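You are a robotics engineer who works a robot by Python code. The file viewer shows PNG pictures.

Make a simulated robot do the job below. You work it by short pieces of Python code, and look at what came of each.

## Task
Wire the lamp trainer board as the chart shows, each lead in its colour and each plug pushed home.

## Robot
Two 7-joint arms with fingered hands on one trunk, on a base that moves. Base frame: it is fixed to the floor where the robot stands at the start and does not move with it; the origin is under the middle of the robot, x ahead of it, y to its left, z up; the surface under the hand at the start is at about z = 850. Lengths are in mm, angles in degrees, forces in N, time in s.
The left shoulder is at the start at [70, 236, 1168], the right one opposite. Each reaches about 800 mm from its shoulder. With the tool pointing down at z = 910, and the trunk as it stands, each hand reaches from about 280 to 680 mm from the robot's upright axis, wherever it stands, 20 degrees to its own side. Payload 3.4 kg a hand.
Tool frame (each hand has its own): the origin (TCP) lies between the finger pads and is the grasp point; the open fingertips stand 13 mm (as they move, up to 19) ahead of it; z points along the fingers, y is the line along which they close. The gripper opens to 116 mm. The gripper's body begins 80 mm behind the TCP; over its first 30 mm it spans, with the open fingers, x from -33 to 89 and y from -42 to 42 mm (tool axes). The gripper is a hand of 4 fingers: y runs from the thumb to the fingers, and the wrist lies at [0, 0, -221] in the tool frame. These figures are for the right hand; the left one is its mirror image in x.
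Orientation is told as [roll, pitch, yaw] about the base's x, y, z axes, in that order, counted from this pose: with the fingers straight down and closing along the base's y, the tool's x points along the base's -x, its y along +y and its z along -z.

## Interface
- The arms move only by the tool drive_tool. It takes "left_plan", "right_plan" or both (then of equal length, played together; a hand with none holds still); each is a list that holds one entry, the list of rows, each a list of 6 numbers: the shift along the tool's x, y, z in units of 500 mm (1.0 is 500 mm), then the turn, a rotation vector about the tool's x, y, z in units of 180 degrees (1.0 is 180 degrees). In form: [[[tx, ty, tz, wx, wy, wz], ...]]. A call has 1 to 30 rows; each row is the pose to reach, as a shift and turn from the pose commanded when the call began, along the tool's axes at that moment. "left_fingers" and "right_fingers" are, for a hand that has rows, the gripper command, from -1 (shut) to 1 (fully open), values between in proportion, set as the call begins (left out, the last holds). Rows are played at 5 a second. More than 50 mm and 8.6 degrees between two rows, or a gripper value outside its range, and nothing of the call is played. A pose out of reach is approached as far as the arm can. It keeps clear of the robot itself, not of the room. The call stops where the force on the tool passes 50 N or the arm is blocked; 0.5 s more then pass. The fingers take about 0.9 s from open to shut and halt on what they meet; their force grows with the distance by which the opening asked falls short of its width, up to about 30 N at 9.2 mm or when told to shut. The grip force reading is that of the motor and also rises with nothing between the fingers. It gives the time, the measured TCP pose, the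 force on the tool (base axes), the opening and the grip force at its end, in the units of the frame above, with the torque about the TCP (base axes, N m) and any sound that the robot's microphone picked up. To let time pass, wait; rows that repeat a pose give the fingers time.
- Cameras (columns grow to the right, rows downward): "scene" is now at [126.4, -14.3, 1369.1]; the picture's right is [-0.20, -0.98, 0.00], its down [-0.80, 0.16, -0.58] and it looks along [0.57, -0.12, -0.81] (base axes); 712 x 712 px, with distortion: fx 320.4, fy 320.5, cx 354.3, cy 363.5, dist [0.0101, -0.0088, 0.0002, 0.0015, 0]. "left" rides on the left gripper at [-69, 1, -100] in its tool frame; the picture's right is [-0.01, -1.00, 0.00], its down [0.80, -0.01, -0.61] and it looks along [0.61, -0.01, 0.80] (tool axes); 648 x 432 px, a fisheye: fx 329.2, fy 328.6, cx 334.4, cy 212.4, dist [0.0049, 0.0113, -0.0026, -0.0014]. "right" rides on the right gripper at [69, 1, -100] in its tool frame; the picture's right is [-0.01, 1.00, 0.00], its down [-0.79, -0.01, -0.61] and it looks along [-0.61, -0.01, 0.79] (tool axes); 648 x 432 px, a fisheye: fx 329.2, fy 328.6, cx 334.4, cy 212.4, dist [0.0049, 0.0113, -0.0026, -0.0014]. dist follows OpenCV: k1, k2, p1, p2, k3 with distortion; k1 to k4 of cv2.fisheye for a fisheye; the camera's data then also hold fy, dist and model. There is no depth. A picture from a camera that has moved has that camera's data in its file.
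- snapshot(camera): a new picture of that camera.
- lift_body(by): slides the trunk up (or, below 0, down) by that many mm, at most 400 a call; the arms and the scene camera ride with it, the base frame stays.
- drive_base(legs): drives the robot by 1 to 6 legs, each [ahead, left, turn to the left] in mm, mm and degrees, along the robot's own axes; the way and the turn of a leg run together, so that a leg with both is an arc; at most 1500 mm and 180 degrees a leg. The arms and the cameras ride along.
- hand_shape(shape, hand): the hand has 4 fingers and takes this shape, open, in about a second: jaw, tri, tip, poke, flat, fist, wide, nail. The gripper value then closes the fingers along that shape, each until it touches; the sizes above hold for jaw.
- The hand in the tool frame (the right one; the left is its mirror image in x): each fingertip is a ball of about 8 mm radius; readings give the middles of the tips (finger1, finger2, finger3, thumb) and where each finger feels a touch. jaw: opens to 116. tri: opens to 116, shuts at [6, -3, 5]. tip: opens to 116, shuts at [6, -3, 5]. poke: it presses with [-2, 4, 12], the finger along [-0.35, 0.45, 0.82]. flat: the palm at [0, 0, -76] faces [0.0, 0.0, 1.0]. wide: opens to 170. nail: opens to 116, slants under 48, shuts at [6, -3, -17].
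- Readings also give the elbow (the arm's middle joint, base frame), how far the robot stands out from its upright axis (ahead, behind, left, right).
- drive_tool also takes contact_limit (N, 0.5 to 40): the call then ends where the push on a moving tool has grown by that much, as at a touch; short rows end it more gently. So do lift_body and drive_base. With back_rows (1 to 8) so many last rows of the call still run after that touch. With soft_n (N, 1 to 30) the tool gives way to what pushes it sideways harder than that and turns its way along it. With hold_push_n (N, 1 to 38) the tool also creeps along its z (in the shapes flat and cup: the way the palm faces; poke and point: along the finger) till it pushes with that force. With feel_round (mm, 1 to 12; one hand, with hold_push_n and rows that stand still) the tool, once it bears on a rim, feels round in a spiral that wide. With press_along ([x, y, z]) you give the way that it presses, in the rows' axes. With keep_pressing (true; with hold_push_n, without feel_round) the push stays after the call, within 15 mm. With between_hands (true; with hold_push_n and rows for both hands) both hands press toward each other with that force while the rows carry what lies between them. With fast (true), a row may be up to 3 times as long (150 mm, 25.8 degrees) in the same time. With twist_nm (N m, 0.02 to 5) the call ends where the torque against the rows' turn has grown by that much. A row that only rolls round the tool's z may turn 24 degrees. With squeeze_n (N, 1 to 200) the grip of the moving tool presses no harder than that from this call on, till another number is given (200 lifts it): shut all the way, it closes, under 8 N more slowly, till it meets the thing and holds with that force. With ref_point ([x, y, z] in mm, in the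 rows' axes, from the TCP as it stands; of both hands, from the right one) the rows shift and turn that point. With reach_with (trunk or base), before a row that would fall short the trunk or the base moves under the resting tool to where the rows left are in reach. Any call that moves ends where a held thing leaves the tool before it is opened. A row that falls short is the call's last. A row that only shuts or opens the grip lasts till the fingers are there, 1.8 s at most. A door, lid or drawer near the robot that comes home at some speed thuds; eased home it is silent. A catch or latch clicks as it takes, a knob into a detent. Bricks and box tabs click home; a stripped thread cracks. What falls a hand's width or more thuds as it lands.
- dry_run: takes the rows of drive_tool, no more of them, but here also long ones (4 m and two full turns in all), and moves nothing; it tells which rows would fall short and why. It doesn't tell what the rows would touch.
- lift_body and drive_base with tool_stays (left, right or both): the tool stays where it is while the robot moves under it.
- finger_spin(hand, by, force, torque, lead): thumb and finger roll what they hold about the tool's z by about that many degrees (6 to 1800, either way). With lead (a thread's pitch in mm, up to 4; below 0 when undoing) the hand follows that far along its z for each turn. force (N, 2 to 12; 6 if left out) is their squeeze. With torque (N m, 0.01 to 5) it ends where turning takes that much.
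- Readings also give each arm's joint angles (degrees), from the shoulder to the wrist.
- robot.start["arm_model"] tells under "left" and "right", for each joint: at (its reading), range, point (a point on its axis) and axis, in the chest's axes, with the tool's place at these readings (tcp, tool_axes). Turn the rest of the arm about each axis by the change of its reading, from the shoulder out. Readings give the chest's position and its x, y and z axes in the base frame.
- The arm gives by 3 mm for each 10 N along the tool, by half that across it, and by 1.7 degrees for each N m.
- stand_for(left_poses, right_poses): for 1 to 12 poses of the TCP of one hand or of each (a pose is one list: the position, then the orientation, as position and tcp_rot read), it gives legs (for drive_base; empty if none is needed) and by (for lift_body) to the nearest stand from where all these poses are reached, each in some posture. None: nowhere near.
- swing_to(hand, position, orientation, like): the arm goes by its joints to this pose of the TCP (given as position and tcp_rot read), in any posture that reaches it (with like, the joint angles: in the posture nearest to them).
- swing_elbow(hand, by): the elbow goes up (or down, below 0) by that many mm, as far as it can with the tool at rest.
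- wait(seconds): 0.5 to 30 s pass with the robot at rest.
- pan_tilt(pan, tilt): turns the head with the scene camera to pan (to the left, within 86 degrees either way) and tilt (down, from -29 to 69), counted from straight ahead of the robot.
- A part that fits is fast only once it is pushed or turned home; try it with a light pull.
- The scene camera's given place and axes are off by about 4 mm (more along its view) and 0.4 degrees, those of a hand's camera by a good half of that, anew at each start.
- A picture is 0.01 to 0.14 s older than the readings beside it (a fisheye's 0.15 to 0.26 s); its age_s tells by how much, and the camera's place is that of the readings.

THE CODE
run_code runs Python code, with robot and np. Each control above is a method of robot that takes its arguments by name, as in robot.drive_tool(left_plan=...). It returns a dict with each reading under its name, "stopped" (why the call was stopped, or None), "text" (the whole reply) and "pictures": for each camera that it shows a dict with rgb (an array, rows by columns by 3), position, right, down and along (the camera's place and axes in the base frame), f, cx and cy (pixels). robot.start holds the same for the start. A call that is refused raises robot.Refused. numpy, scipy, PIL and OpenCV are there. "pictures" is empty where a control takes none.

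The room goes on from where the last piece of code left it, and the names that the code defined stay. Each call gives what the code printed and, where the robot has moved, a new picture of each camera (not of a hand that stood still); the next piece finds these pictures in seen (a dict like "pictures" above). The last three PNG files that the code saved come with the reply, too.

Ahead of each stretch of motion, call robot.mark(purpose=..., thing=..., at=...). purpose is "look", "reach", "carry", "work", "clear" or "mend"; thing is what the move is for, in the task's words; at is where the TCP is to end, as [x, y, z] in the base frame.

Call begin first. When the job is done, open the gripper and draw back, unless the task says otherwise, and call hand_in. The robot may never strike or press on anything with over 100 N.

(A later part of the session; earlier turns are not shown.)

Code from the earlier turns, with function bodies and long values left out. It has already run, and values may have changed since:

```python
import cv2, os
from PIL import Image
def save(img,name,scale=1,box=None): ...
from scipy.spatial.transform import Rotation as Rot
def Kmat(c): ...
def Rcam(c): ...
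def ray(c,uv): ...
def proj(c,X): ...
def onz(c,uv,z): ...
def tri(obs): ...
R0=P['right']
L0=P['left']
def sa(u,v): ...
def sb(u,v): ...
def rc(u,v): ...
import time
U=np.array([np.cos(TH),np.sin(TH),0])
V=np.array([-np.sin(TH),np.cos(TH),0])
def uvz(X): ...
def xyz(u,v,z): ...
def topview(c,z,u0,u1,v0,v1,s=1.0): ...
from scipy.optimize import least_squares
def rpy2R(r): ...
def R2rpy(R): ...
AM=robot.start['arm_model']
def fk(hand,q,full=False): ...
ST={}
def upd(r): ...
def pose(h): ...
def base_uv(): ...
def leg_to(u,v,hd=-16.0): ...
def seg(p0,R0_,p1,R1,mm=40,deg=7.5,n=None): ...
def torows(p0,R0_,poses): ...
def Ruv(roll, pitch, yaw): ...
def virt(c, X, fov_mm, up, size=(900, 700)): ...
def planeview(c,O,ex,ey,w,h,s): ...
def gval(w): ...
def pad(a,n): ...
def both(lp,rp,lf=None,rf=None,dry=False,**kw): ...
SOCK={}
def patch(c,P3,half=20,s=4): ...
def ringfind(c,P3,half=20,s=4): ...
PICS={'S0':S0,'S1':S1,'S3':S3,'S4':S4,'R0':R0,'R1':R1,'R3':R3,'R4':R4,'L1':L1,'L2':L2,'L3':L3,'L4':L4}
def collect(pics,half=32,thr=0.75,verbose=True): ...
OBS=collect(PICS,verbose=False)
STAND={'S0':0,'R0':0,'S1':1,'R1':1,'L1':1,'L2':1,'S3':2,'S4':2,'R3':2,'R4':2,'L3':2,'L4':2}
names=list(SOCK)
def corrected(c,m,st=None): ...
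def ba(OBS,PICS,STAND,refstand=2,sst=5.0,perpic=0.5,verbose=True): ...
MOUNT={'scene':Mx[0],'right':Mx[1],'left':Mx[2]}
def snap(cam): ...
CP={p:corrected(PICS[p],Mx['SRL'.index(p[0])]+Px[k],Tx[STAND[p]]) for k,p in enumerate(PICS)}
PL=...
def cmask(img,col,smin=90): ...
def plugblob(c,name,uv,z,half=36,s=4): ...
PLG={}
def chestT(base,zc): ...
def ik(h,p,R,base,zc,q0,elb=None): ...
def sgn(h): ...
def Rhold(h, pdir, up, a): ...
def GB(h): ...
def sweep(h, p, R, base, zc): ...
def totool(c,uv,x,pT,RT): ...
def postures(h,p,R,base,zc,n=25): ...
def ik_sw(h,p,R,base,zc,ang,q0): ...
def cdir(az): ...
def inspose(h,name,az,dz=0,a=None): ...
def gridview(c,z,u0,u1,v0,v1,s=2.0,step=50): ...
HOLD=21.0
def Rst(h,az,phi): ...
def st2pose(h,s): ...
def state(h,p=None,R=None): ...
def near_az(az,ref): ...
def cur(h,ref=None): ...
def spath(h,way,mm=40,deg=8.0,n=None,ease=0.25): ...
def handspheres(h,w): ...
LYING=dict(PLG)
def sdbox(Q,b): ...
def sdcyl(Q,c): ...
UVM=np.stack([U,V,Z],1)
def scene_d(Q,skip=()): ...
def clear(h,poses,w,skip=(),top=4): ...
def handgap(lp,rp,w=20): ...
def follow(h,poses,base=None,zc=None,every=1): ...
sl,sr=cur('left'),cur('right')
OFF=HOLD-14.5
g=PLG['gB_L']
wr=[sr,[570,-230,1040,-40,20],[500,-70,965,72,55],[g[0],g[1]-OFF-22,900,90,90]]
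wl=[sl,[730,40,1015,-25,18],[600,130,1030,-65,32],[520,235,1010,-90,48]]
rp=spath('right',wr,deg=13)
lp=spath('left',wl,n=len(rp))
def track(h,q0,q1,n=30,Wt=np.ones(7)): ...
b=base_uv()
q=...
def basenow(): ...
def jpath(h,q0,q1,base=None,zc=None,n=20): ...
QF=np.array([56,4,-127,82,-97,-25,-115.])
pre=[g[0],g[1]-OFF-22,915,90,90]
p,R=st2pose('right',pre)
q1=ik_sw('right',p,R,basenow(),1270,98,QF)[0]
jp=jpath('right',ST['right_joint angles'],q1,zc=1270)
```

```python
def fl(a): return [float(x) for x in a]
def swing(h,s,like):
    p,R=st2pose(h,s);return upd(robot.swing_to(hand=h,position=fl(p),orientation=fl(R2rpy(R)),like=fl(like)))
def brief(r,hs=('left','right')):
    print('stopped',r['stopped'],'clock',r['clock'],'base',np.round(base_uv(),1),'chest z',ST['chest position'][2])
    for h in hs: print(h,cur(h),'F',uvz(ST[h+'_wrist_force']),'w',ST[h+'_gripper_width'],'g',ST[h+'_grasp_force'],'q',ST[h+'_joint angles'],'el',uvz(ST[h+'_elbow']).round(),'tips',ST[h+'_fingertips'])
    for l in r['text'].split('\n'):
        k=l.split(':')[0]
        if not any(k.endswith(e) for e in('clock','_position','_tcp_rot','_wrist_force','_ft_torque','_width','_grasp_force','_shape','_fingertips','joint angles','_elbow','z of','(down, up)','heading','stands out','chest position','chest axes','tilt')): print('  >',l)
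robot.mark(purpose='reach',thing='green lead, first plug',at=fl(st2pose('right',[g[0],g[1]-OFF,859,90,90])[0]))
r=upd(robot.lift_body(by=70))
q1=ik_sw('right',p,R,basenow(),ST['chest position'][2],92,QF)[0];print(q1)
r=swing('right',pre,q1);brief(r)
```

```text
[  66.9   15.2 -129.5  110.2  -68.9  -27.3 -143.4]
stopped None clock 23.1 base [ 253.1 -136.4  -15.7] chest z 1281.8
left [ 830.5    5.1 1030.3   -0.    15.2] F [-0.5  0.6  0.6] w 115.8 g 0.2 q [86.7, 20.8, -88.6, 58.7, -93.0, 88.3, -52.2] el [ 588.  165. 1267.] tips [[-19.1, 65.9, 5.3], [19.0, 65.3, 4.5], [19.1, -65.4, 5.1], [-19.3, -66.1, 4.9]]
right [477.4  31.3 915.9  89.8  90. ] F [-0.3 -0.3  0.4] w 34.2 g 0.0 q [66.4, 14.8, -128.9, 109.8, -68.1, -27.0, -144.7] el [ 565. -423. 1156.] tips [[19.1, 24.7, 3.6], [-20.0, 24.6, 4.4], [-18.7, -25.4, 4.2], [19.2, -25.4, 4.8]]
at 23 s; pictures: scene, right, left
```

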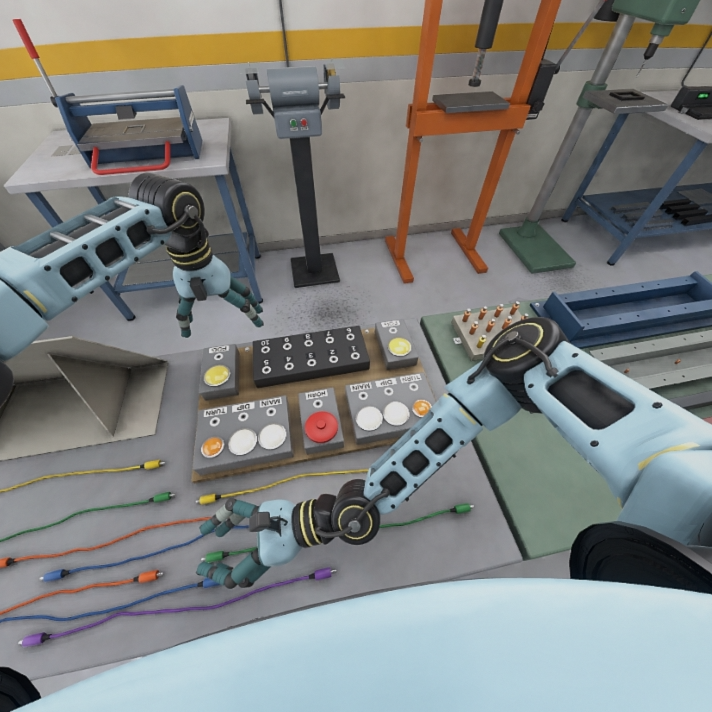

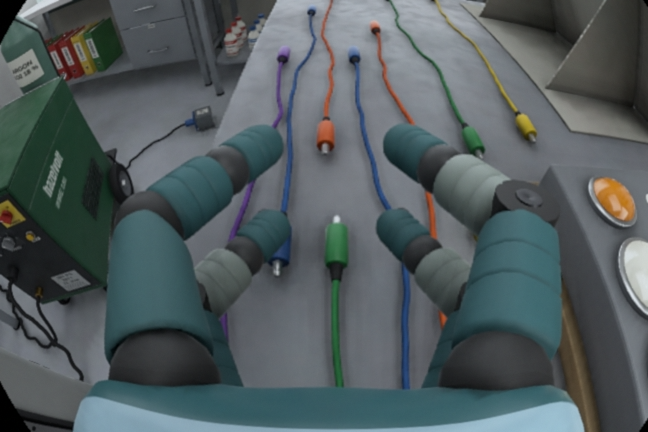

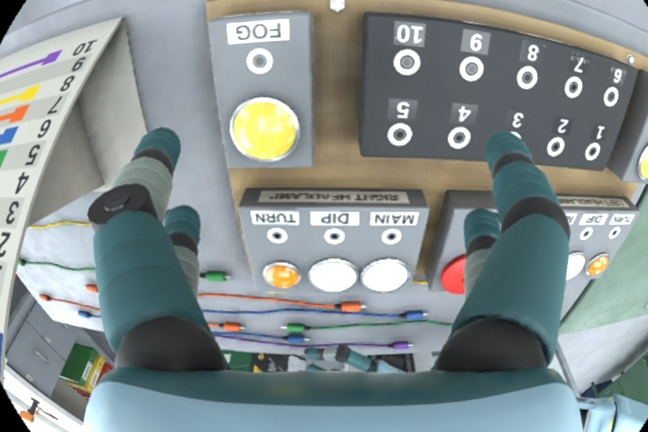

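```python
from scipy.spatial import ConvexHull
PR,PLEN,PIN=7.0,29.0,9.5
def perp(d):
    a=np.cross(d,[0.3,0.5,0.81]);a/=np.linalg.norm(a);return a,np.cross(d,a)
def cylpts(C,d,r,s0,s1,n=20):
    a,b=perp(d);t=np.linspace(0,2*np.pi,n,endpoint=False)[:,None];ring=r*(np.cos(t)*a+np.sin(t)*b)
    return np.vstack([C+d*s0+ring,C+d*s1+ring])
def sdpoly(pts,px):
    E=ConvexHull(pts).equations;return (px@E[:,:2].T+E[:,2]).max(1)
HC={'y':26,'g':68,'o':9,'b':108,'p':136}
def colscore(img,col):
    f=img.astype(np.float32);R_,G_,B_=f[...,0],f[...,1],f[...,2];s=(R_+G_+B_)/3+12
    v={'y':np.minimum(R_,G_)-B_,'g':G_-np.maximum(R_,B_),'o':R_-G_,'b':B_-G_,'p':np.minimum(R_,B_)-G_}[col]
    return v/s
def occl(c,px,hands,C):
    m=np.zeros(len(px),bool);D=np.linalg.norm(C-c['position'])
    for h,(p,R,tips) in hands.items():
        for t in tips:
            t=np.array(t);K=np.array([19*np.sign(t[0]),np.sign(t[1] if abs(t[1])>3 else 1)*np.interp(2*abs(t[1])-16,[0,14,34,116],[40,43,47,57]),-41])
            for s in np.linspace(0,1,12):
                X=p+R@(t+(K-t)*s);dd=np.linalg.norm(X-c['position'])
                if dd>D+4 or (X-c['position'])@c['along']<10: continue
                q=proj(c,X)[0];m|=np.linalg.norm(px-q,axis=1)<c['f']*(9+3*s)/dd+0.7
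    return m
def hands_now(): return {h:(*pose(h),ST[h+'_fingertips']) for h in('left','right')}
def fitplug(cams,col,C0,d0,prior=None,size=False,name='fit.png',hands=None,zoom=None):
    hands=hands or hands_now();C0=np.array(C0,float);d0=np.array(d0,float);d0/=np.linalg.norm(d0);a,b=perp(d0)
    def un(x):
        d=d0+a*x[3]/30+b*x[4]/30;return C0+x[:3],d/np.linalg.norm(d),(PR+x[5] if size else PR),(PLEN+x[6] if size else PLEN)
    x=np.zeros(7)
    for it,(marg,soft) in enumerate([(7,2.0),(4,1.0),(2.5,0.55),(2.5,0.55)]):
        data=[];C,d,r_,L=un(x)
        for c in cams:
            pts=proj(c,cylpts(C,d,r_,-L/2,L/2));H,W=c['rgb'].shape[:2];sc=c['f']/np.linalg.norm(C-c['position']);mg=max(marg*sc,3)
            lo=np.maximum(pts.min(0)-mg,0).astype(int);hi=np.minimum(pts.max(0)+mg+1,[W,H]).astype(int)
            px=np.stack(np.meshgrid(np.arange(lo[0],hi[0]),np.arange(lo[1],hi[1])),-1).reshape(-1,2)
            if len(px)==0: continue
            sd=sdpoly(pts,px);keep=(sd<mg)&~occl(c,px,hands,C);px=px[keep];sd=sd[keep]
            if (sd<0).sum()<12: continue
            v=colscore(c['rgb'],col)[px[:,1],px[:,0]];hi_=np.percentile(v[sd<0],60 if it>0 else 80);lo_=min(np.percentile(v,20),0.3*hi_)
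            data.append((c,px,np.clip((v-lo_)/(0.9*(hi_-lo_)),0,1),max(soft*max(sc,0.8)*0.7,0.5)))
        def res(x):
            C,d,r_,L=un(x);out=[]
            for c,px,v,sf in data: out.append(1/(1+np.exp(np.clip(sdpoly(proj(c,cylpts(C,d,r_,-L/2,L/2)),px)/sf,-30,30)))-v)
            out.append(0.02*x)
            if prior: out.append(prior(C,d))
            return np.concatenate(out)
        x=least_squares(res,x,diff_step=None,x_scale=1,loss='soft_l1',f_scale=0.5,max_nfev=30).x
    C,d,r_,L=un(x);showplug(cams,C,d,name,r_,L)
    return (C,d,r_,L) if size else (C,d)
def showplug(cams,C,d,name,r_=None,L=None,marks=(),mm=42):
    r_=r_ or PR;L=L or PLEN;tiles=[]
    for c in cams:
        q=proj(c,C)[0];half=max(int(mm*c['f']/np.linalg.norm(C-c['position'])),16);s=440/(2*half)
        M=np.array([[s,0,220-s*q[0]],[0,s,220-s*q[1]]]);im=cv2.warpAffine(c['rgb'],M,(440,440),flags=cv2.INTER_CUBIC)
        for pts,colr in((cylpts(C,d,r_,-L/2,L/2),(255,0,0)),(cylpts(C,d,2.3,L/2,L/2+PIN),(255,0,255))):
            u=proj(c,pts);u=u[ConvexHull(u).vertices]*s+M[:,2];cv2.polylines(im,[(u*16).astype(np.int32)],True,colr,1,cv2.LINE_AA,4)
        for X in marks: cv2.drawMarker(im,tuple(int(v) for v in proj(c,X)[0]*s+M[:,2]),(0,255,255),0,12)
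        tiles.append(im)
    Image.fromarray(np.hstack(tiles)).save(name)
cR=snap('right');cS=snap('scene');cL=snap('left')
C,d,r_,L=fitplug([cR,CP['S3'],CP['R0']],'g',xyz(*g),V,size=True,hands={},prior=lambda C,d:np.array([d[2]*100]))
print(uvz(C),uvz(d)*100,r_,L)
C,d,r_,L=fitplug([cR,CP['S3'],CP['R0']],'o',xyz(*PLG['oB_R']),-V,size=True,hands={},name='b.png',prior=lambda C,d:np.array([d[2]*100]))
print(uvz(C),uvz(d)*100,r_,L)
```

```text
[482.1  64.1 851.6] [  1.7 100.    0.1] 6.99336967321214 22.91517745649343
[473.3 168.  854.6] [   2.2 -100.     0.1] 7.112775243860918 21.749224564323633
at 23 s; pictures: fit.png, b.png
```

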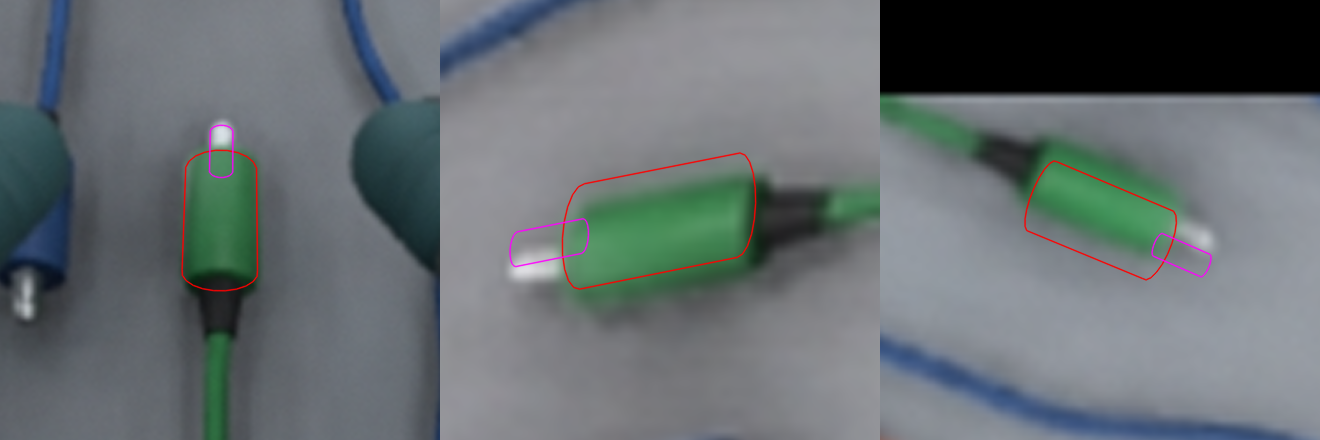

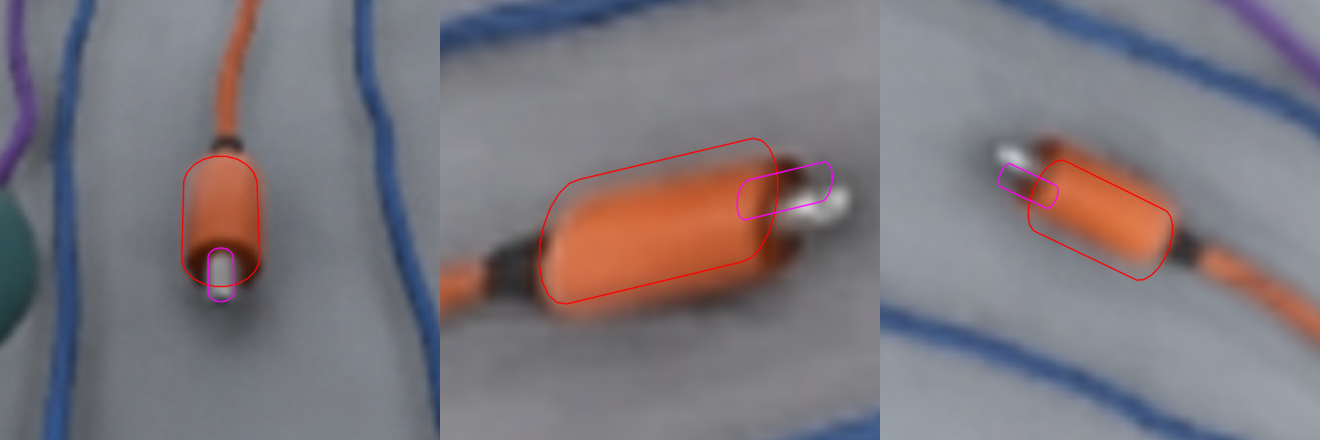

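```python
s=robot.snapshot(camera='right');print(s.keys());print(s['text'])
def camintool(c,p,R): return R.T@(c['position']-p),Rot.from_matrix(R.T@Rcam(c))
with np.printoptions(precision=2):
    for h,c,r0 in (('right',R0,robot.start),('left',L0,robot.start),('right',s['pictures']['right'],ST),('left',robot.snapshot(camera='left')['pictures']['left'],ST)):
        a,b=camintool(c,np.array(r0[h+'_position']),rpy2R(r0[h+'_tcp_rot']));print(h,a,b.as_matrix().T.ravel()*100)
c=s['pictures']['right'];pT,RT=pose('right')
def tipoverlay(c,p,R,tips,box,sc=5):
    im=cv2.resize(c['rgb'][box[1]:box[3],box[0]:box[2]],None,fx=sc,fy=sc,interpolation=cv2.INTER_CUBIC)
    for t in tips:
        X=p+R@np.array(t);q=proj(c,X)[0];rr=c['f']*8/np.linalg.norm(X-c['position'])
        cv2.circle(im,tuple(int(v) for v in (q+.5-box[:2])*sc),int(rr*sc),(255,0,0),1)
    return im
Image.fromarray(np.vstack([tipoverlay(c,pT,RT,ST['right_fingertips'],(220,105,450,275),4),tipoverlay(cR,pT,RT,ST['right_fingertips'],(220,105,450,275),4)])).save('a.png')
Image.fromarray(np.hstack([tipoverlay(cS,pT,RT,ST['right_fingertips'],(180,490,280,600),7),tipoverlay(cS,*pose('left'),ST['left_fingertips'],(170,250,280,360),7)])).save('b.png')
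```

```text
dict_keys(['stopped', 'text', 'taken', 'pictures'])
taken
right [  70.08    1.75 -100.37] [ -0.7  100.     0.12 -79.44  -0.49 -60.73 -60.73  -0.52  79.45]
left [ -68.75    1.1  -101.04] [  -0.85 -100.      0.01   79.53   -0.68  -60.61   60.61   -0.51   79.54]
right [ 68.22   2.53 -98.91] [ -0.91 100.    -0.03 -79.6   -0.74 -60.53 -60.53  -0.52  79.6 ]
left [-68.05   0.62 -99.86] [  -0.76 -100.      0.18   79.42   -0.71  -60.76   60.76   -0.32   79.42]
at 23 s; pictures: a.png, b.png
```

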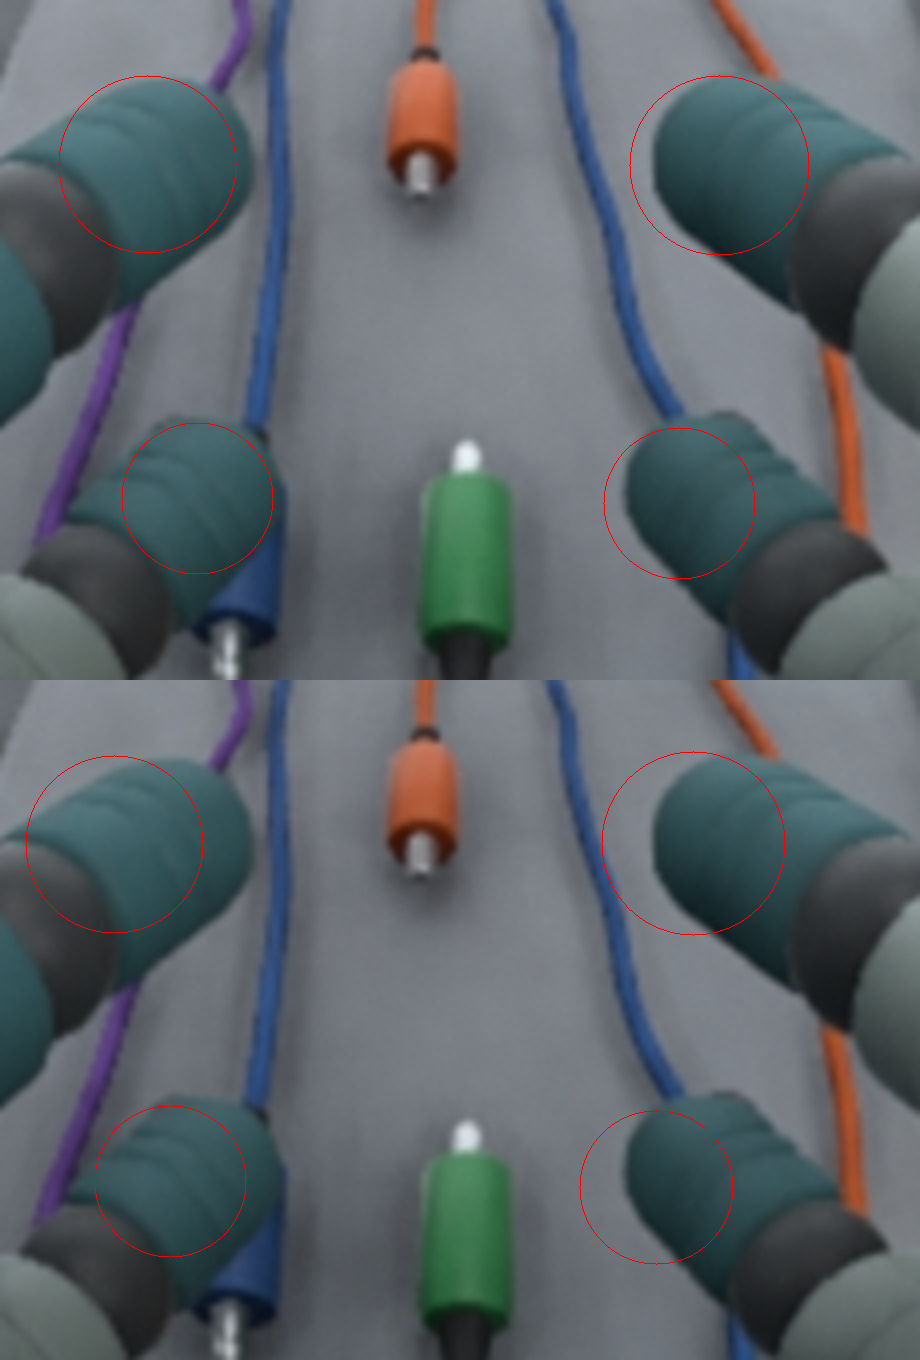

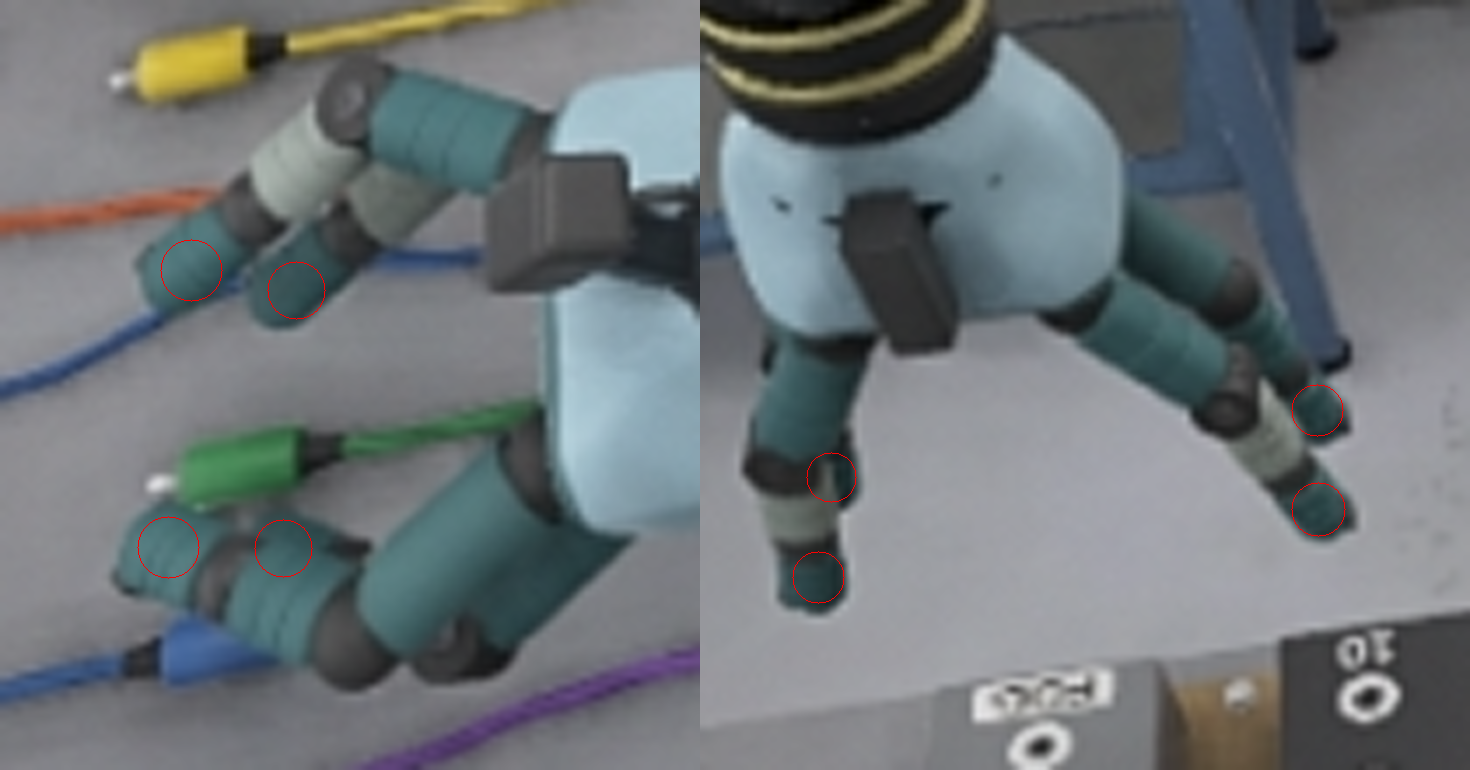

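```python
RAW=dict(PICS)
RAW['R5']=robot.snapshot(camera='right')['pictures']['right'];RAW['L5']=robot.snapshot(camera='left')['pictures']['left'];RAW['S5']=robot.snapshot(camera='scene')['pictures']['scene']
STAND.update(R5=2,L5=2,S5=2)
# given mounts
TG={'right':(np.array([69.1,1.2,-99.7]),Rot.from_matrix(np.array([[-0.008,1,0.0],[-0.795,-0.006,-0.606],[-0.606,-0.005,0.795]]).T).as_matrix()),
    'left':(np.array([-68.7,0.9,-100.3]),Rot.from_matrix(np.array([[-0.008,-1,0.001],[0.7947,-0.007,-0.607],[0.607,-0.004,0.7947]]).T).as_matrix())}
def toolfromcam(h,c):
    t,Q=TG[h];R=Rcam(c)@Q.T;return c['position']-R@t,R
def edge_sub(img,row,x0,x1):
    f=img.astype(np.float32);v=(f[row-1:row+2,:,1]+f[row-1:row+2,:,2]-2*f[row-1:row+2,:,0]).mean(0)/(f[row-1:row+2].sum(2).mean(0)/3+10);xs=np.arange(min(x0,x1),max(x0,x1)+1);return xs,v[xs]
tiles=[]
for k,bx in (('R3',(125,115,205,245)),('R3',(455,115,535,245)),('L2',(125,115,205,245)),('L2',(455,115,535,245))):
    im=cv2.resize(RAW[k]['rgb'][bx[1]:bx[3],bx[0]:bx[2]],None,fx=5,fy=5,interpolation=cv2.INTER_CUBIC);tiles.append(im)
Image.fromarray(np.hstack(tiles)).save('a.png')
tiles=[]
for k,h in (('R3','right'),('L2','left')):
    c=RAW[k];p_,R_=toolfromcam(h,c);tips=[[19,66,4.8],[-19,66,4.8],[-19,-66,4.8],[19,-66,4.8]]
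    tiles+= [tipoverlay(c,p_,R_,tips,(125,115,205,245)),tipoverlay(c,p_,R_,tips,(455,115,535,245))]
Image.fromarray(np.hstack(tiles)).save('a.png')
c=RAW['R5'];p_,R_=toolfromcam('right',c)
Image.fromarray(tipoverlay(c,p_,R_,[[19,25,4.4],[-19,25,4.4],[-19,-25,4.4],[19,-25,4.4]],(220,105,450,275),5)).save('b.png')
print(p_-pose('right')[0])
```

```text
[ 1.4  0.3 -1. ]
at 23 s; pictures: a.png, b.png
```

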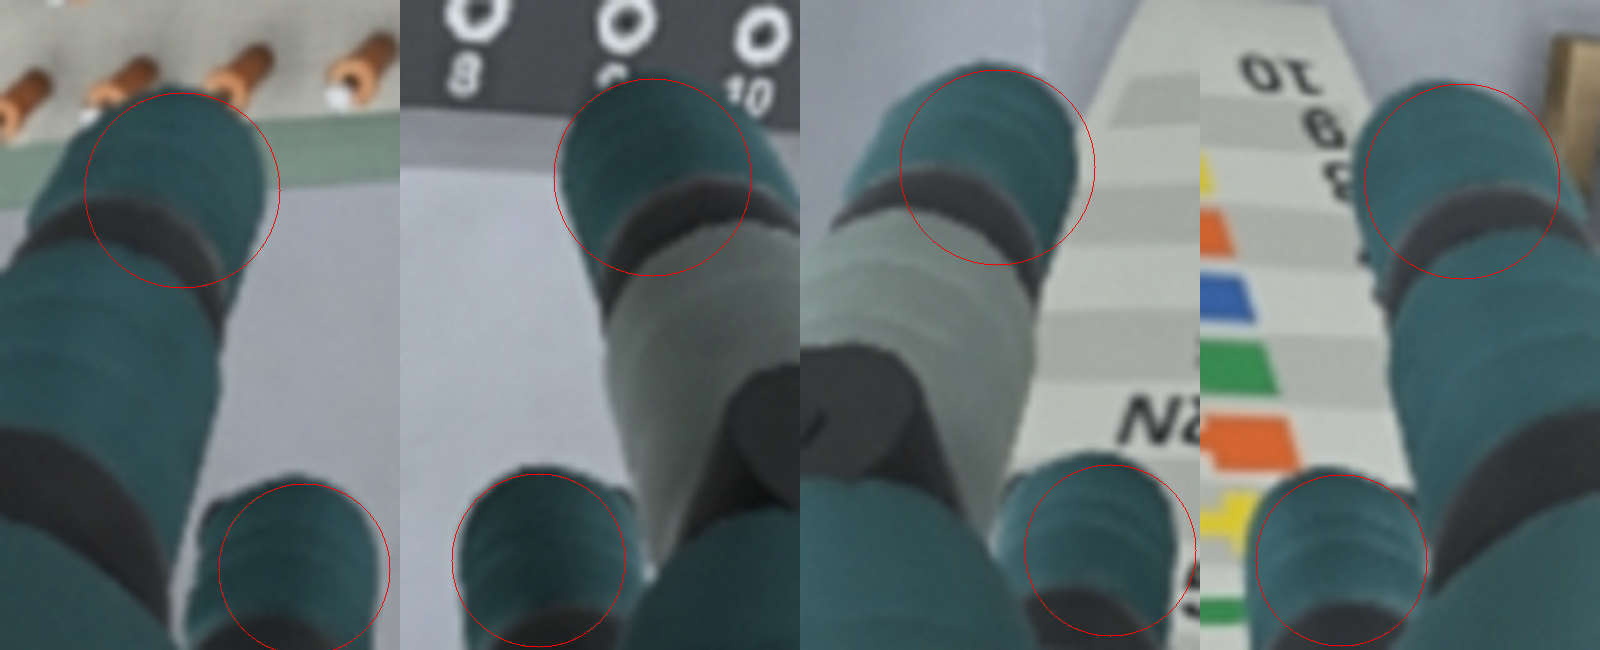

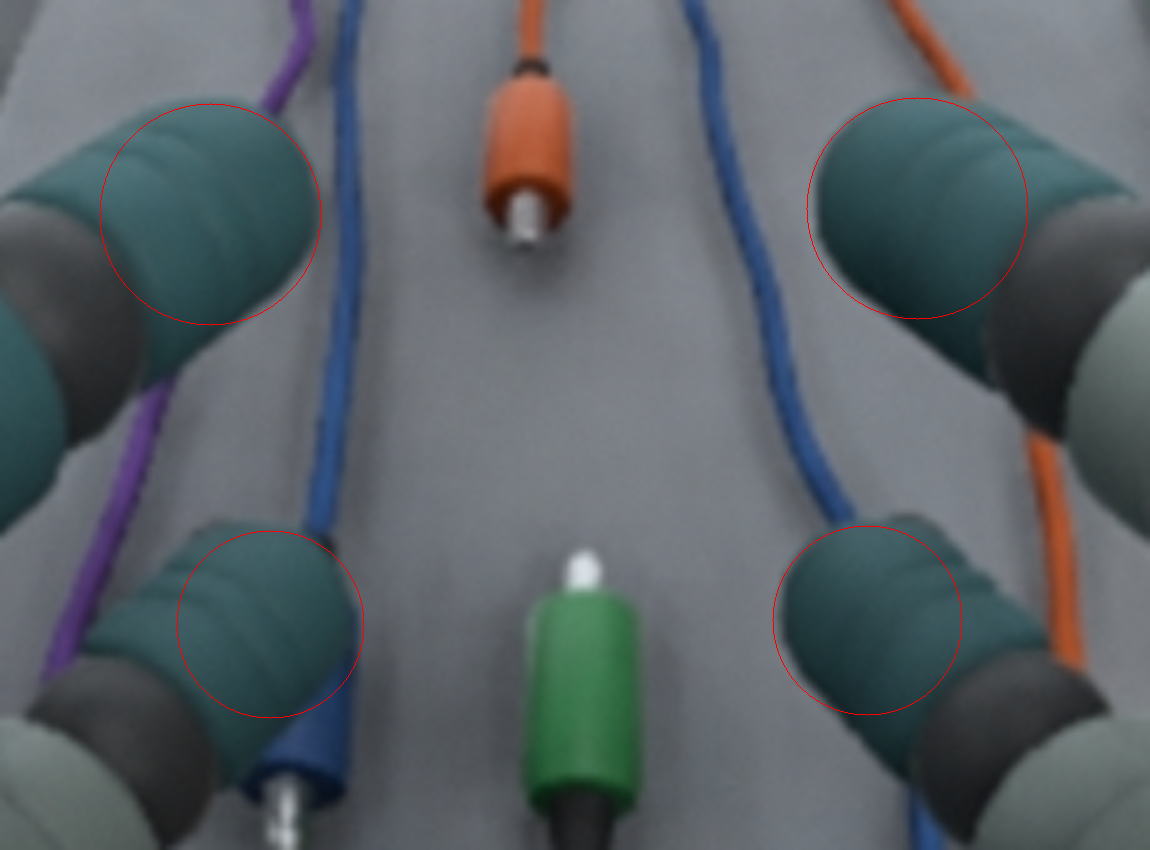

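```python
OBS2=OBS+collect({k:corrected(RAW[k],MOUNT[{'S':'scene','L':'left'}[k[0]]]) for k in('L5','S5')},half=22,thr=0.85,verbose=False)
TIE=[]
for n in PL:
    for p in ('S0','S1','S3','R0','R4','R5','L1'):
        c=CP[p] if p in CP else cR
        X=xyz(*PLG[n]);q=proj(c,X)[0];H,W=c['rgb'].shape[:2]
        if not(15<q[0]<W-15 and 15<q[1]<H-15) or (X-c['position'])@c['along']<0: continue
        if p=='R5' and n not in('gB_L','oB_R','gA_R','yA_R','bA_L','oA_L','p_L','bB_L'): continue
        b=plugblob(c,n,PLG[n][:2],858,half=50 if p=='R5' else 36)
        if b is None or b[1]<230: continue
        qq=proj(c,xyz(*b[0]))[0]
        if np.linalg.norm(qq-q)<(9 if p=='R5' else 1.5): TIE.append((p,n,qq))
print([(t[1],np.round(t[2]-proj(cR,xyz(*PLG[t[1]]))[0],1)) for t in TIE if t[0]=='R5'])
FOFF={'right':np.array([0,-0.8]),'left':np.array([-3,-1.3])}
def ba2(OBS,TIE,PICS,STAND,verbose=True):
    ns=max(STAND.values())+1;pn_=list(PICS);npic=len(pn_);pln=list(PL)
    def unpack(x):
        i=0;o=[]
        for sh in ((19,3),(18,3),(3,6),(ns,3),(npic,6)):
            k=sh[0]*sh[1];o.append(x[i:i+k].reshape(sh));i+=k
        return o
    def res(x):
        S,Pg,M,T,Pp=unpack(x);out=[]
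        for k,p in enumerate(pn_):
            c=corrected(PICS[p],M['SRL'.index(p[0])]+Pp[k],T[STAND[p]])
            o=[(S[names.index(n)],q,0.25) for pn,n,q in OBS if pn==p]+[(Pg[pln.index(n)],q,1.0 if p=='R5' else 0.5) for pn,n,q in TIE if pn==p]
            if o: out.append(((proj(c,np.array([a[0] for a in o])@UVM.T)-np.array([a[1] for a in o]))/np.array([a[2] for a in o])[:,None]).ravel())
        for h,k,pic in(('right',1,'R3'),('left',2,'L2')):
            c=PICS[pic];p_,R_=toolfromcam(h,c);X=p_+np.array([[19,0,4.5],[-19,0,4.5]])@R_.T
            out.append(((proj(corrected(c,M[k]),X)-proj(c,X)-FOFF[h])/0.5).ravel());out.append([M[k][2]/1.0])
        out.append((M/np.array([[3,3,5,.4,.4,.4],[2,2,2,.25,.25,.25],[2,2,2,.25,.25,.25]])).ravel())
        out.append((T/np.array([1,1,.05])).ravel());out.append(T[2]/0.01);out.append((Pp/(0.5*np.array([1,1,1,.1,.1,.1]))).ravel())
        out.append((Pg[:,2]-Pg[:,2].mean())/0.7);out.append((Pg-np.array([PLG[n] for n in pln])).ravel()/20)
        return np.concatenate(out)
    x0=np.r_[np.array([SOCK[n] for n in names]).ravel(),np.array([PLG[n] for n in pln]).ravel(),np.zeros(18+3*ns+6*npic)]
    f=least_squares(res,x0,loss='soft_l1',max_nfev=25);S,Pg,M,T,Pp=unpack(f.x)
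    with np.printoptions(precision=2):
        print('cost',f.cost,len(OBS),len(TIE));print('mount',M);print('stands',T)
        for k,p in enumerate(pn_): print(p,Pp[k])
        print('sock change',(S-np.array([SOCK[n] for n in names])).mean(0),(S-np.array([SOCK[n] for n in names])).std(0));print(Pg-np.array([PLG[n] for n in pln]),Pg[:,2].mean())
    return S,Pg,M,T,Pp
t0=time.time();Sx,Pgx,Mx,Tx,Px=ba2(OBS2,TIE,RAW,STAND);print(time.time()-t0)
```

```text
[('yA_R', array([ 3.1, -1.8])), ('gA_R', array([ 4.2, -1.7])), ('oB_R', array([ 5., -2.])), ('gB_L', array([ 7.2, -3. ]))]
cost 43.41144346455579 204 75
mount [[ 1.77 -0.75  1.    0.26  0.22 -0.16]
 [ 0.28 -0.01  0.9  -0.11 -0.11  0.03]
 [ 1.03  0.06 -0.28 -0.23  0.09 -0.12]]
stands [[ 0.24  1.09 -0.01]
 [-0.92  1.03 -0.  ]
 [-0.   -0.    0.  ]]
S0 [ 0.02 -0.03 -0.08 -0.02 -0.01  0.04]
S1 [ 0.06 -0.14  0.32  0.05  0.02  0.01]
S3 [-0.04  0.07  0.07 -0.   -0.   -0.01]
S4 [ 0.05  0.07 -0.14 -0.    0.   -0.01]
R0 [ 0.18  0.12  0.06 -0.02  0.01 -0.02]
R1 [ 0.47 -0.1  -1.42  0.04  0.03  0.01]
R3 [ 0.05  0.04  0.37 -0.02 -0.01 -0.03]
R4 [ 1.99 -0.26  1.06  0.01 -0.    0.06]
L1 [ 0.2   0.95 -0.25 -0.03  0.05  0.03]
L2 [-0.14 -0.26  0.09  0.02 -0.02 -0.01]
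L3 [ 0.14 -0.21 -0.22  0.03  0.   -0.01]
L4 [ 1.11  0.17  0.42 -0.04 -0.05  0.01]
R5 [-1.03  0.33  0.08 -0.01 -0.02 -0.  ]
L5 [ 0.26  1.03 -0.07 -0.01  0.05 -0.01]
S5 [-0.01  0.   -0.13 -0.   -0.01 -0.02]
sock change [ 1.06 -0.59 -0.33] [0.24 0.38 0.14]
[[ 0.59 -0.03  2.94]
 [ 0.57  0.38  0.57]
 [ 0.97  0.4   2.22]
 [ 0.41  0.39  0.7 ]
 [ 0.29  0.59  1.54]
 [ 0.44  0.18 -0.63]
 [ 0.25  1.26  0.27]
 [-0.17  0.11  0.06]
 [ 1.01  1.29  1.61]
 [ 0.32  0.63 -0.21]
 [ 0.67  1.08  1.62]
 [ 0.3   0.43 -0.69]
 [ 0.14  1.    0.47]
 [ 0.2  -0.29 -1.26]
 [ 0.78  0.28 -0.76]
 [ 0.65 -1.1  -1.27]
 [ 0.25  0.17  0.82]
 [-0.57 -0.48  1.08]] 858.5792036351935
6.975332498550415
at 23 s; pictures: none, as the robot has not moved
```

```python
for n,s in zip(names,Sx): SOCK[n]=s.copy()
for n,s in zip(PL,Pgx): PLG[n]=s.copy();LYING[n]=s.copy()
MOUNT={'scene':Mx[0],'right':Mx[1],'left':Mx[2]}
CP={p:corrected(RAW[p],Mx['SRL'.index(p[0])]+Px[k],Tx[STAND[p]]) for k,p in enumerate(RAW)}
def snap(cam):
    c=robot.snapshot(camera=cam)['pictures'][cam]
    if cam!='scene':
        p,R=toolfromcam(cam,c);ST[cam+'_read']=ST[cam+'_position'];ST[cam+'_position']=fl(p);ST[cam+'_tcp_rot']=fl(R2rpy(R))
    return corrected(c,MOUNT[cam])
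def colscore(img,col):
    f=img.astype(np.float32);R_,G_,B_=f[...,0],f[...,1],f[...,2];s=np.maximum(f.max(2),25)
    v={'y':np.minimum(R_,G_)-B_,'g':G_-np.maximum(R_,B_),'o':R_-G_,'b':B_-G_,'p':np.minimum(R_,B_)-G_}[col]
    return v/s
PZ=858.5;PLEN=26.0
flat=lambda C,d:np.array([d[2]*300,(C[2]-PZ)*10])
cR=snap('right')
for n,dd in (('oB_R',-V),('bB_R',-V),('gB_L',V)):
    C,d,r_,L=fitplug([cR],n[0],xyz(*PLG[n]),dd,size=True,prior=flat,name=n[0]+'.png');print(n,uvz(C),uvz(d)*100,round(r_,2),round(L,2))
```

```text
oB_R [472.1 163.5 858.5] [  -0.8 -100.     0. ] 7.15 21.52
bB_R [447.5  74.6 858.5] [  8.8 -99.6   0. ] 2.55 56.04
gB_L [480.   59.5 858.5] [  3.1 100.    0. ] 6.85 22.13
at 23 s; pictures: o.png, b.png, g.png
```

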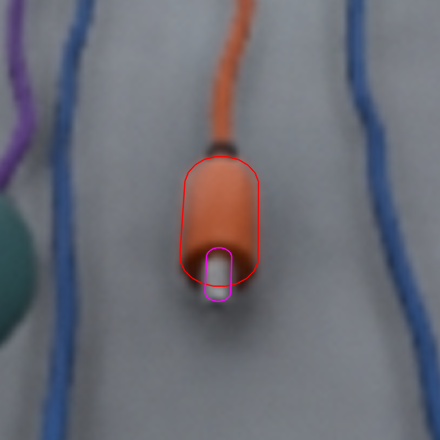

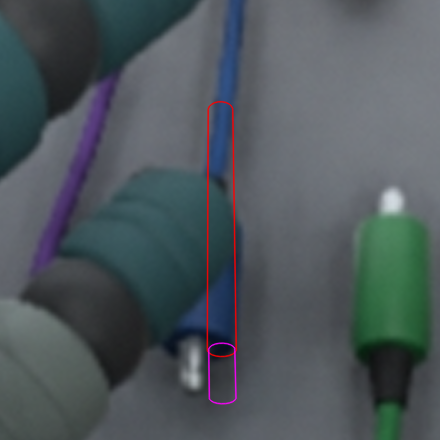

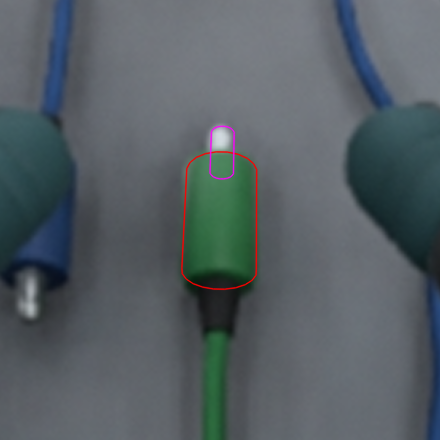

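```python
def bodypts(C,d,r,L): return np.vstack([cylpts(C,d,r,-L/2+.8,L/2-.8),cylpts(C,d,r-.8,-L/2,L/2)])
def fitplug(cams,col,C0,d0,prior=None,size=False,name='fit.png',hands=None,marks=()):
    hands=hands_now() if hands is None else hands;C0=np.array(C0,float);d0=np.array(d0,float);d0/=np.linalg.norm(d0);a,b=perp(d0)
    def un(x):
        d=d0+a*x[3]/30+b*x[4]/30;return C0+x[:3],d/np.linalg.norm(d),(PR+x[5] if size else PR),(PLEN+x[6] if size else PLEN)
    x=np.zeros(7)
    for it,(marg,soft) in enumerate([(6,1.5),(4,0.9),(2.5,0.55),(2.5,0.55)]):
        data=[];C,d,r_,L=un(x)
        for c in cams:
            pts=proj(c,bodypts(C,d,r_,L));H,W=c['rgb'].shape[:2];sc=c['f']/np.linalg.norm(C-c['position']);mg=max(marg*sc,3)
            lo=np.maximum(pts.min(0)-mg,0).astype(int);hi=np.minimum(pts.max(0)+mg+1,[W,H]).astype(int)
            if (hi<=lo).any(): continue
            px=np.stack(np.meshgrid(np.arange(lo[0],hi[0]),np.arange(lo[1],hi[1])),-1).reshape(-1,2)
            sd=sdpoly(pts,px);keep=(sd<mg)&~occl(c,px,hands,C)
            if it>0:
                fr=(c['position']-C)@d
                if fr<-L/2: keep&=sdpoly(proj(c,cylpts(C,d,4.2,-L/2-11,-L/2)),px)>0.7
                if fr>L/2: keep&=sdpoly(proj(c,cylpts(C,d,2.6,L/2,L/2+PIN)),px)>0.7
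            px=px[keep];sd=sd[keep]
            if (sd<0).sum()<12: continue
            v=colscore(c['rgb'],col)[px[:,1],px[:,0]];hi_=np.percentile(v[sd<0],50 if it>0 else 75);lo_=min(max(np.percentile(v,20),-0.08),0.3*hi_)
            data.append((c,px,np.clip((v-lo_)/(0.9*(hi_-lo_)),0,1),max(soft*max(sc,0.8)*0.7,0.5)))
        def res(x):
            C,d,r_,L=un(x);out=[]
            for c,px,v,sf in data: out.append(1/(1+np.exp(np.clip(sdpoly(proj(c,bodypts(C,d,r_,L)),px)/sf,-30,30)))-v)
            out.append(0.02*x)
            if prior: out.append(prior(C,d))
            return np.concatenate(out)
        x=least_squares(res,x,loss='soft_l1',f_scale=0.5,max_nfev=30).x
    C,d,r_,L=un(x)
    if name: showplug(cams,C,d,name,r_,L,marks)
    return (C,d,r_,L) if size else (C,d)
def showplug(cams,C,d,name,r_=None,L=None,marks=(),mm=40,px=400):
    r_=r_ or PR;L=L or PLEN;tiles=[]
    for c in cams:
        q=proj(c,C)[0];half=max(int(mm*c['f']/np.linalg.norm(C-c['position'])),16);s=px/(2*half)
        M=np.array([[s,0,px/2-s*q[0]],[0,s,px/2-s*q[1]]]);im=cv2.warpAffine(c['rgb'],M,(px,px),flags=cv2.INTER_CUBIC)
        for pts,colr in((bodypts(C,d,r_,L),(255,0,0)),(cylpts(C,d,2.2,L/2,L/2+PIN),(255,0,255)),(np.vstack([cylpts(C,d,4,-L/2,-L/2),cylpts(C,d,2.8,-L/2-10,-L/2-10)]),(255,255,0))):
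            u=proj(c,pts);u=u[ConvexHull(u).vertices]*s+M[:,2];cv2.polylines(im,[(u*16).astype(np.int32)],True,colr,1,cv2.LINE_AA,4)
        for X in marks: cv2.drawMarker(im,tuple(int(v) for v in proj(c,X)[0]*s+M[:,2]),(0,255,255),0,12)
        tiles.append(im)
    Image.fromarray(np.hstack(tiles)).save(name)
for n,dd,cams in (('oB_R',-V,[cR]),('yB_R',-V,[CP['R4']]),('gB_L',V,[cR])):
    C,d,r_,L=fitplug(cams,n[0],xyz(*PLG[n]),dd,size=True,prior=flat,name=n[0]+'.png');print(n,uvz(C),uvz(d)*100,round(r_,2),round(L,2))
```

```text
oB_R [472.1 162.7 858.5] [  -0.6 -100.     0. ] 7.13 25.22
yB_R [ 576.4 -358.3  858.5] [   0.3 -100.    -0. ] 7.28 26.28
gB_L [479.9  58.6 858.5] [  3. 100.  -0.] 6.89 25.33
at 23 s; pictures: o.png, y.png, g.png
```

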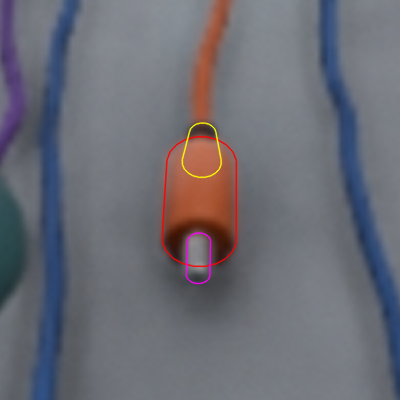

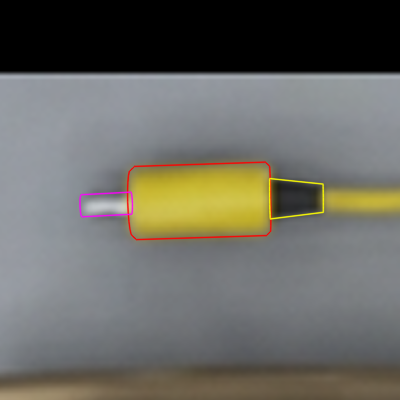

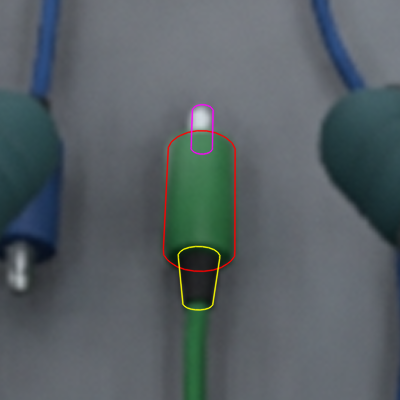

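```python
HOLD=20.0;OFF=HOLD-PLEN/2
C,d=fitplug([cR],'g',xyz(*PLG['gB_L']),V,prior=flat,name=None)
G=uvz(C-d*OFF);az=np.degrees(np.arctan2(d@V,d@U));print(G,az)
s0=cur('right',90);s1=np.r_[G[0]+0.3,G[1],864,az,90]
rp=spath('right',[s0,[s1[0],s1[1]-6,885,az,90],s1],mm=13)
print(len(rp),clear('right',rp,19,top=5));print(both(None,rp,dry=True))
r=both(None,rp,rf=gval(19));brief(r,['right'])
cR=snap('right');C,d=fitplug([cR],'g',C,d,prior=flat);print(uvz(C),uvz(d)*100,cur('right',90))
```

```text
[479.7  51.5 858.5] 88.30805168935223
5 [(2.0, 'gB_L', 'Btip', 4), (3.5, 'bB_R', 'Bfin', 4), (5.0, 'table', 'Btip', 4), (9.8, 'oA_R', 'Bprox', 4), (27.5, 'bA_R', 'wrist', 4)]
every row is in reach
right fingertips at the last pose, as now bent (base frame): [[502.0, -82.0, 901.0], [499.0, -91.0, 864.0], [451.0, -76.0, 864.0], [454.0, -66.0, 901.0]]
stopped None clock 24.6 base [ 253.1 -136.4  -15.7] chest z 1281.8
right [476.8  52.3 865.5  88.7  90.1] F [-0.5 -0.3 -0.7] w 18.5 g 0.0 q [57.8, 9.4, -128.7, 96.6, -77.7, -27.5, -137.0] el [ 543. -399. 1120.] tips [[19.3, 17.4, 3.1], [-18.5, 17.2, 4.2], [-18.7, -17.6, 4.0], [19.3, -16.9, 4.7]]
[479.3  56.9 858.5] [  1.8 100.   -0.1] [476.6  51.5 864.9  88.7  90. ]
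at 25 s; pictures: scene, right, fit.png
```

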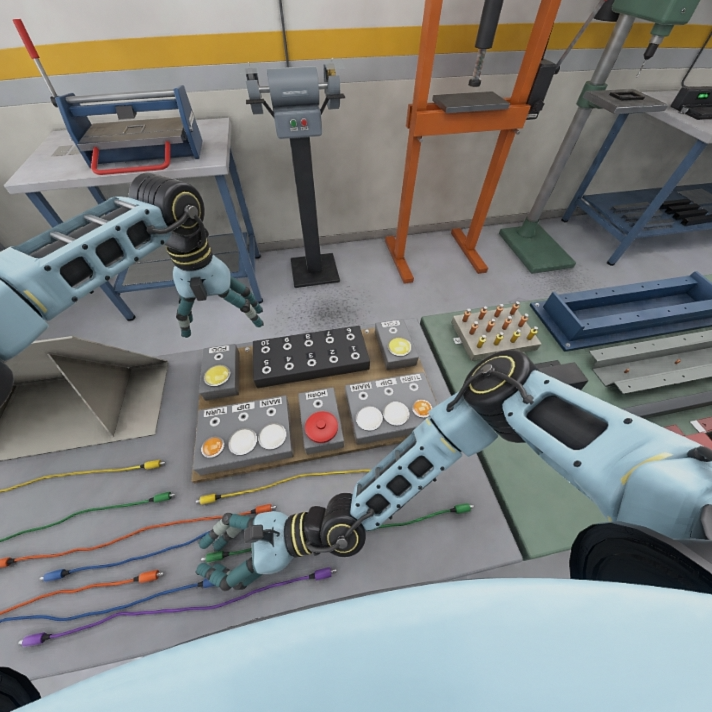

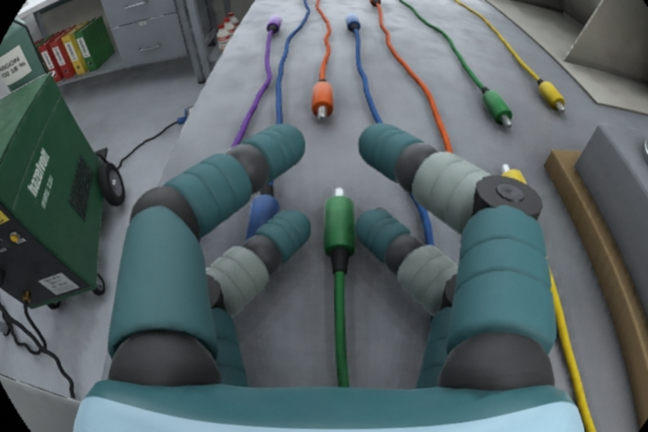

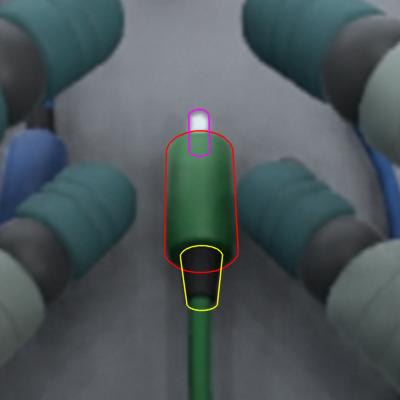

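```python
s0=cur('right',90)
zs=[864,862.5,861.3,860.3,859.3,858.3,857.3,856.3]
rp=[st2pose('right',[479.3,51.3,z,s0[3],s0[4]]) for z in zs]
r=both(None,rp,contact_limit=2.5);brief(r,['right'])
cR=snap('right');print(cur('right',90));showplug([cR],xyz(479.3,58.3,PZ),d,'fit.png')
```

```text
stopped None clock 26.5 base [ 253.1 -136.4  -15.7] chest z 1281.9
right [481.9  49.6 856.2  88.8  89.9] F [0.4 0.7 2.4] w 18.5 g 0.0 q [57.3, 9.1, -129.1, 94.7, -80.3, -27.7, -134.7] el [ 544. -396. 1118.] tips [[19.3, 17.4, 3.1], [-18.5, 17.2, 4.2], [-18.7, -17.6, 4.0], [19.3, -16.9, 4.7]]
  > right_touch: [-, [-25.5, 17.1, 6.0], [-25.4, -18.0, 9.2], -]
[480.5  49.8 856.8  88.7  89.9]
at 27 s; pictures: scene, right, fit.png
```

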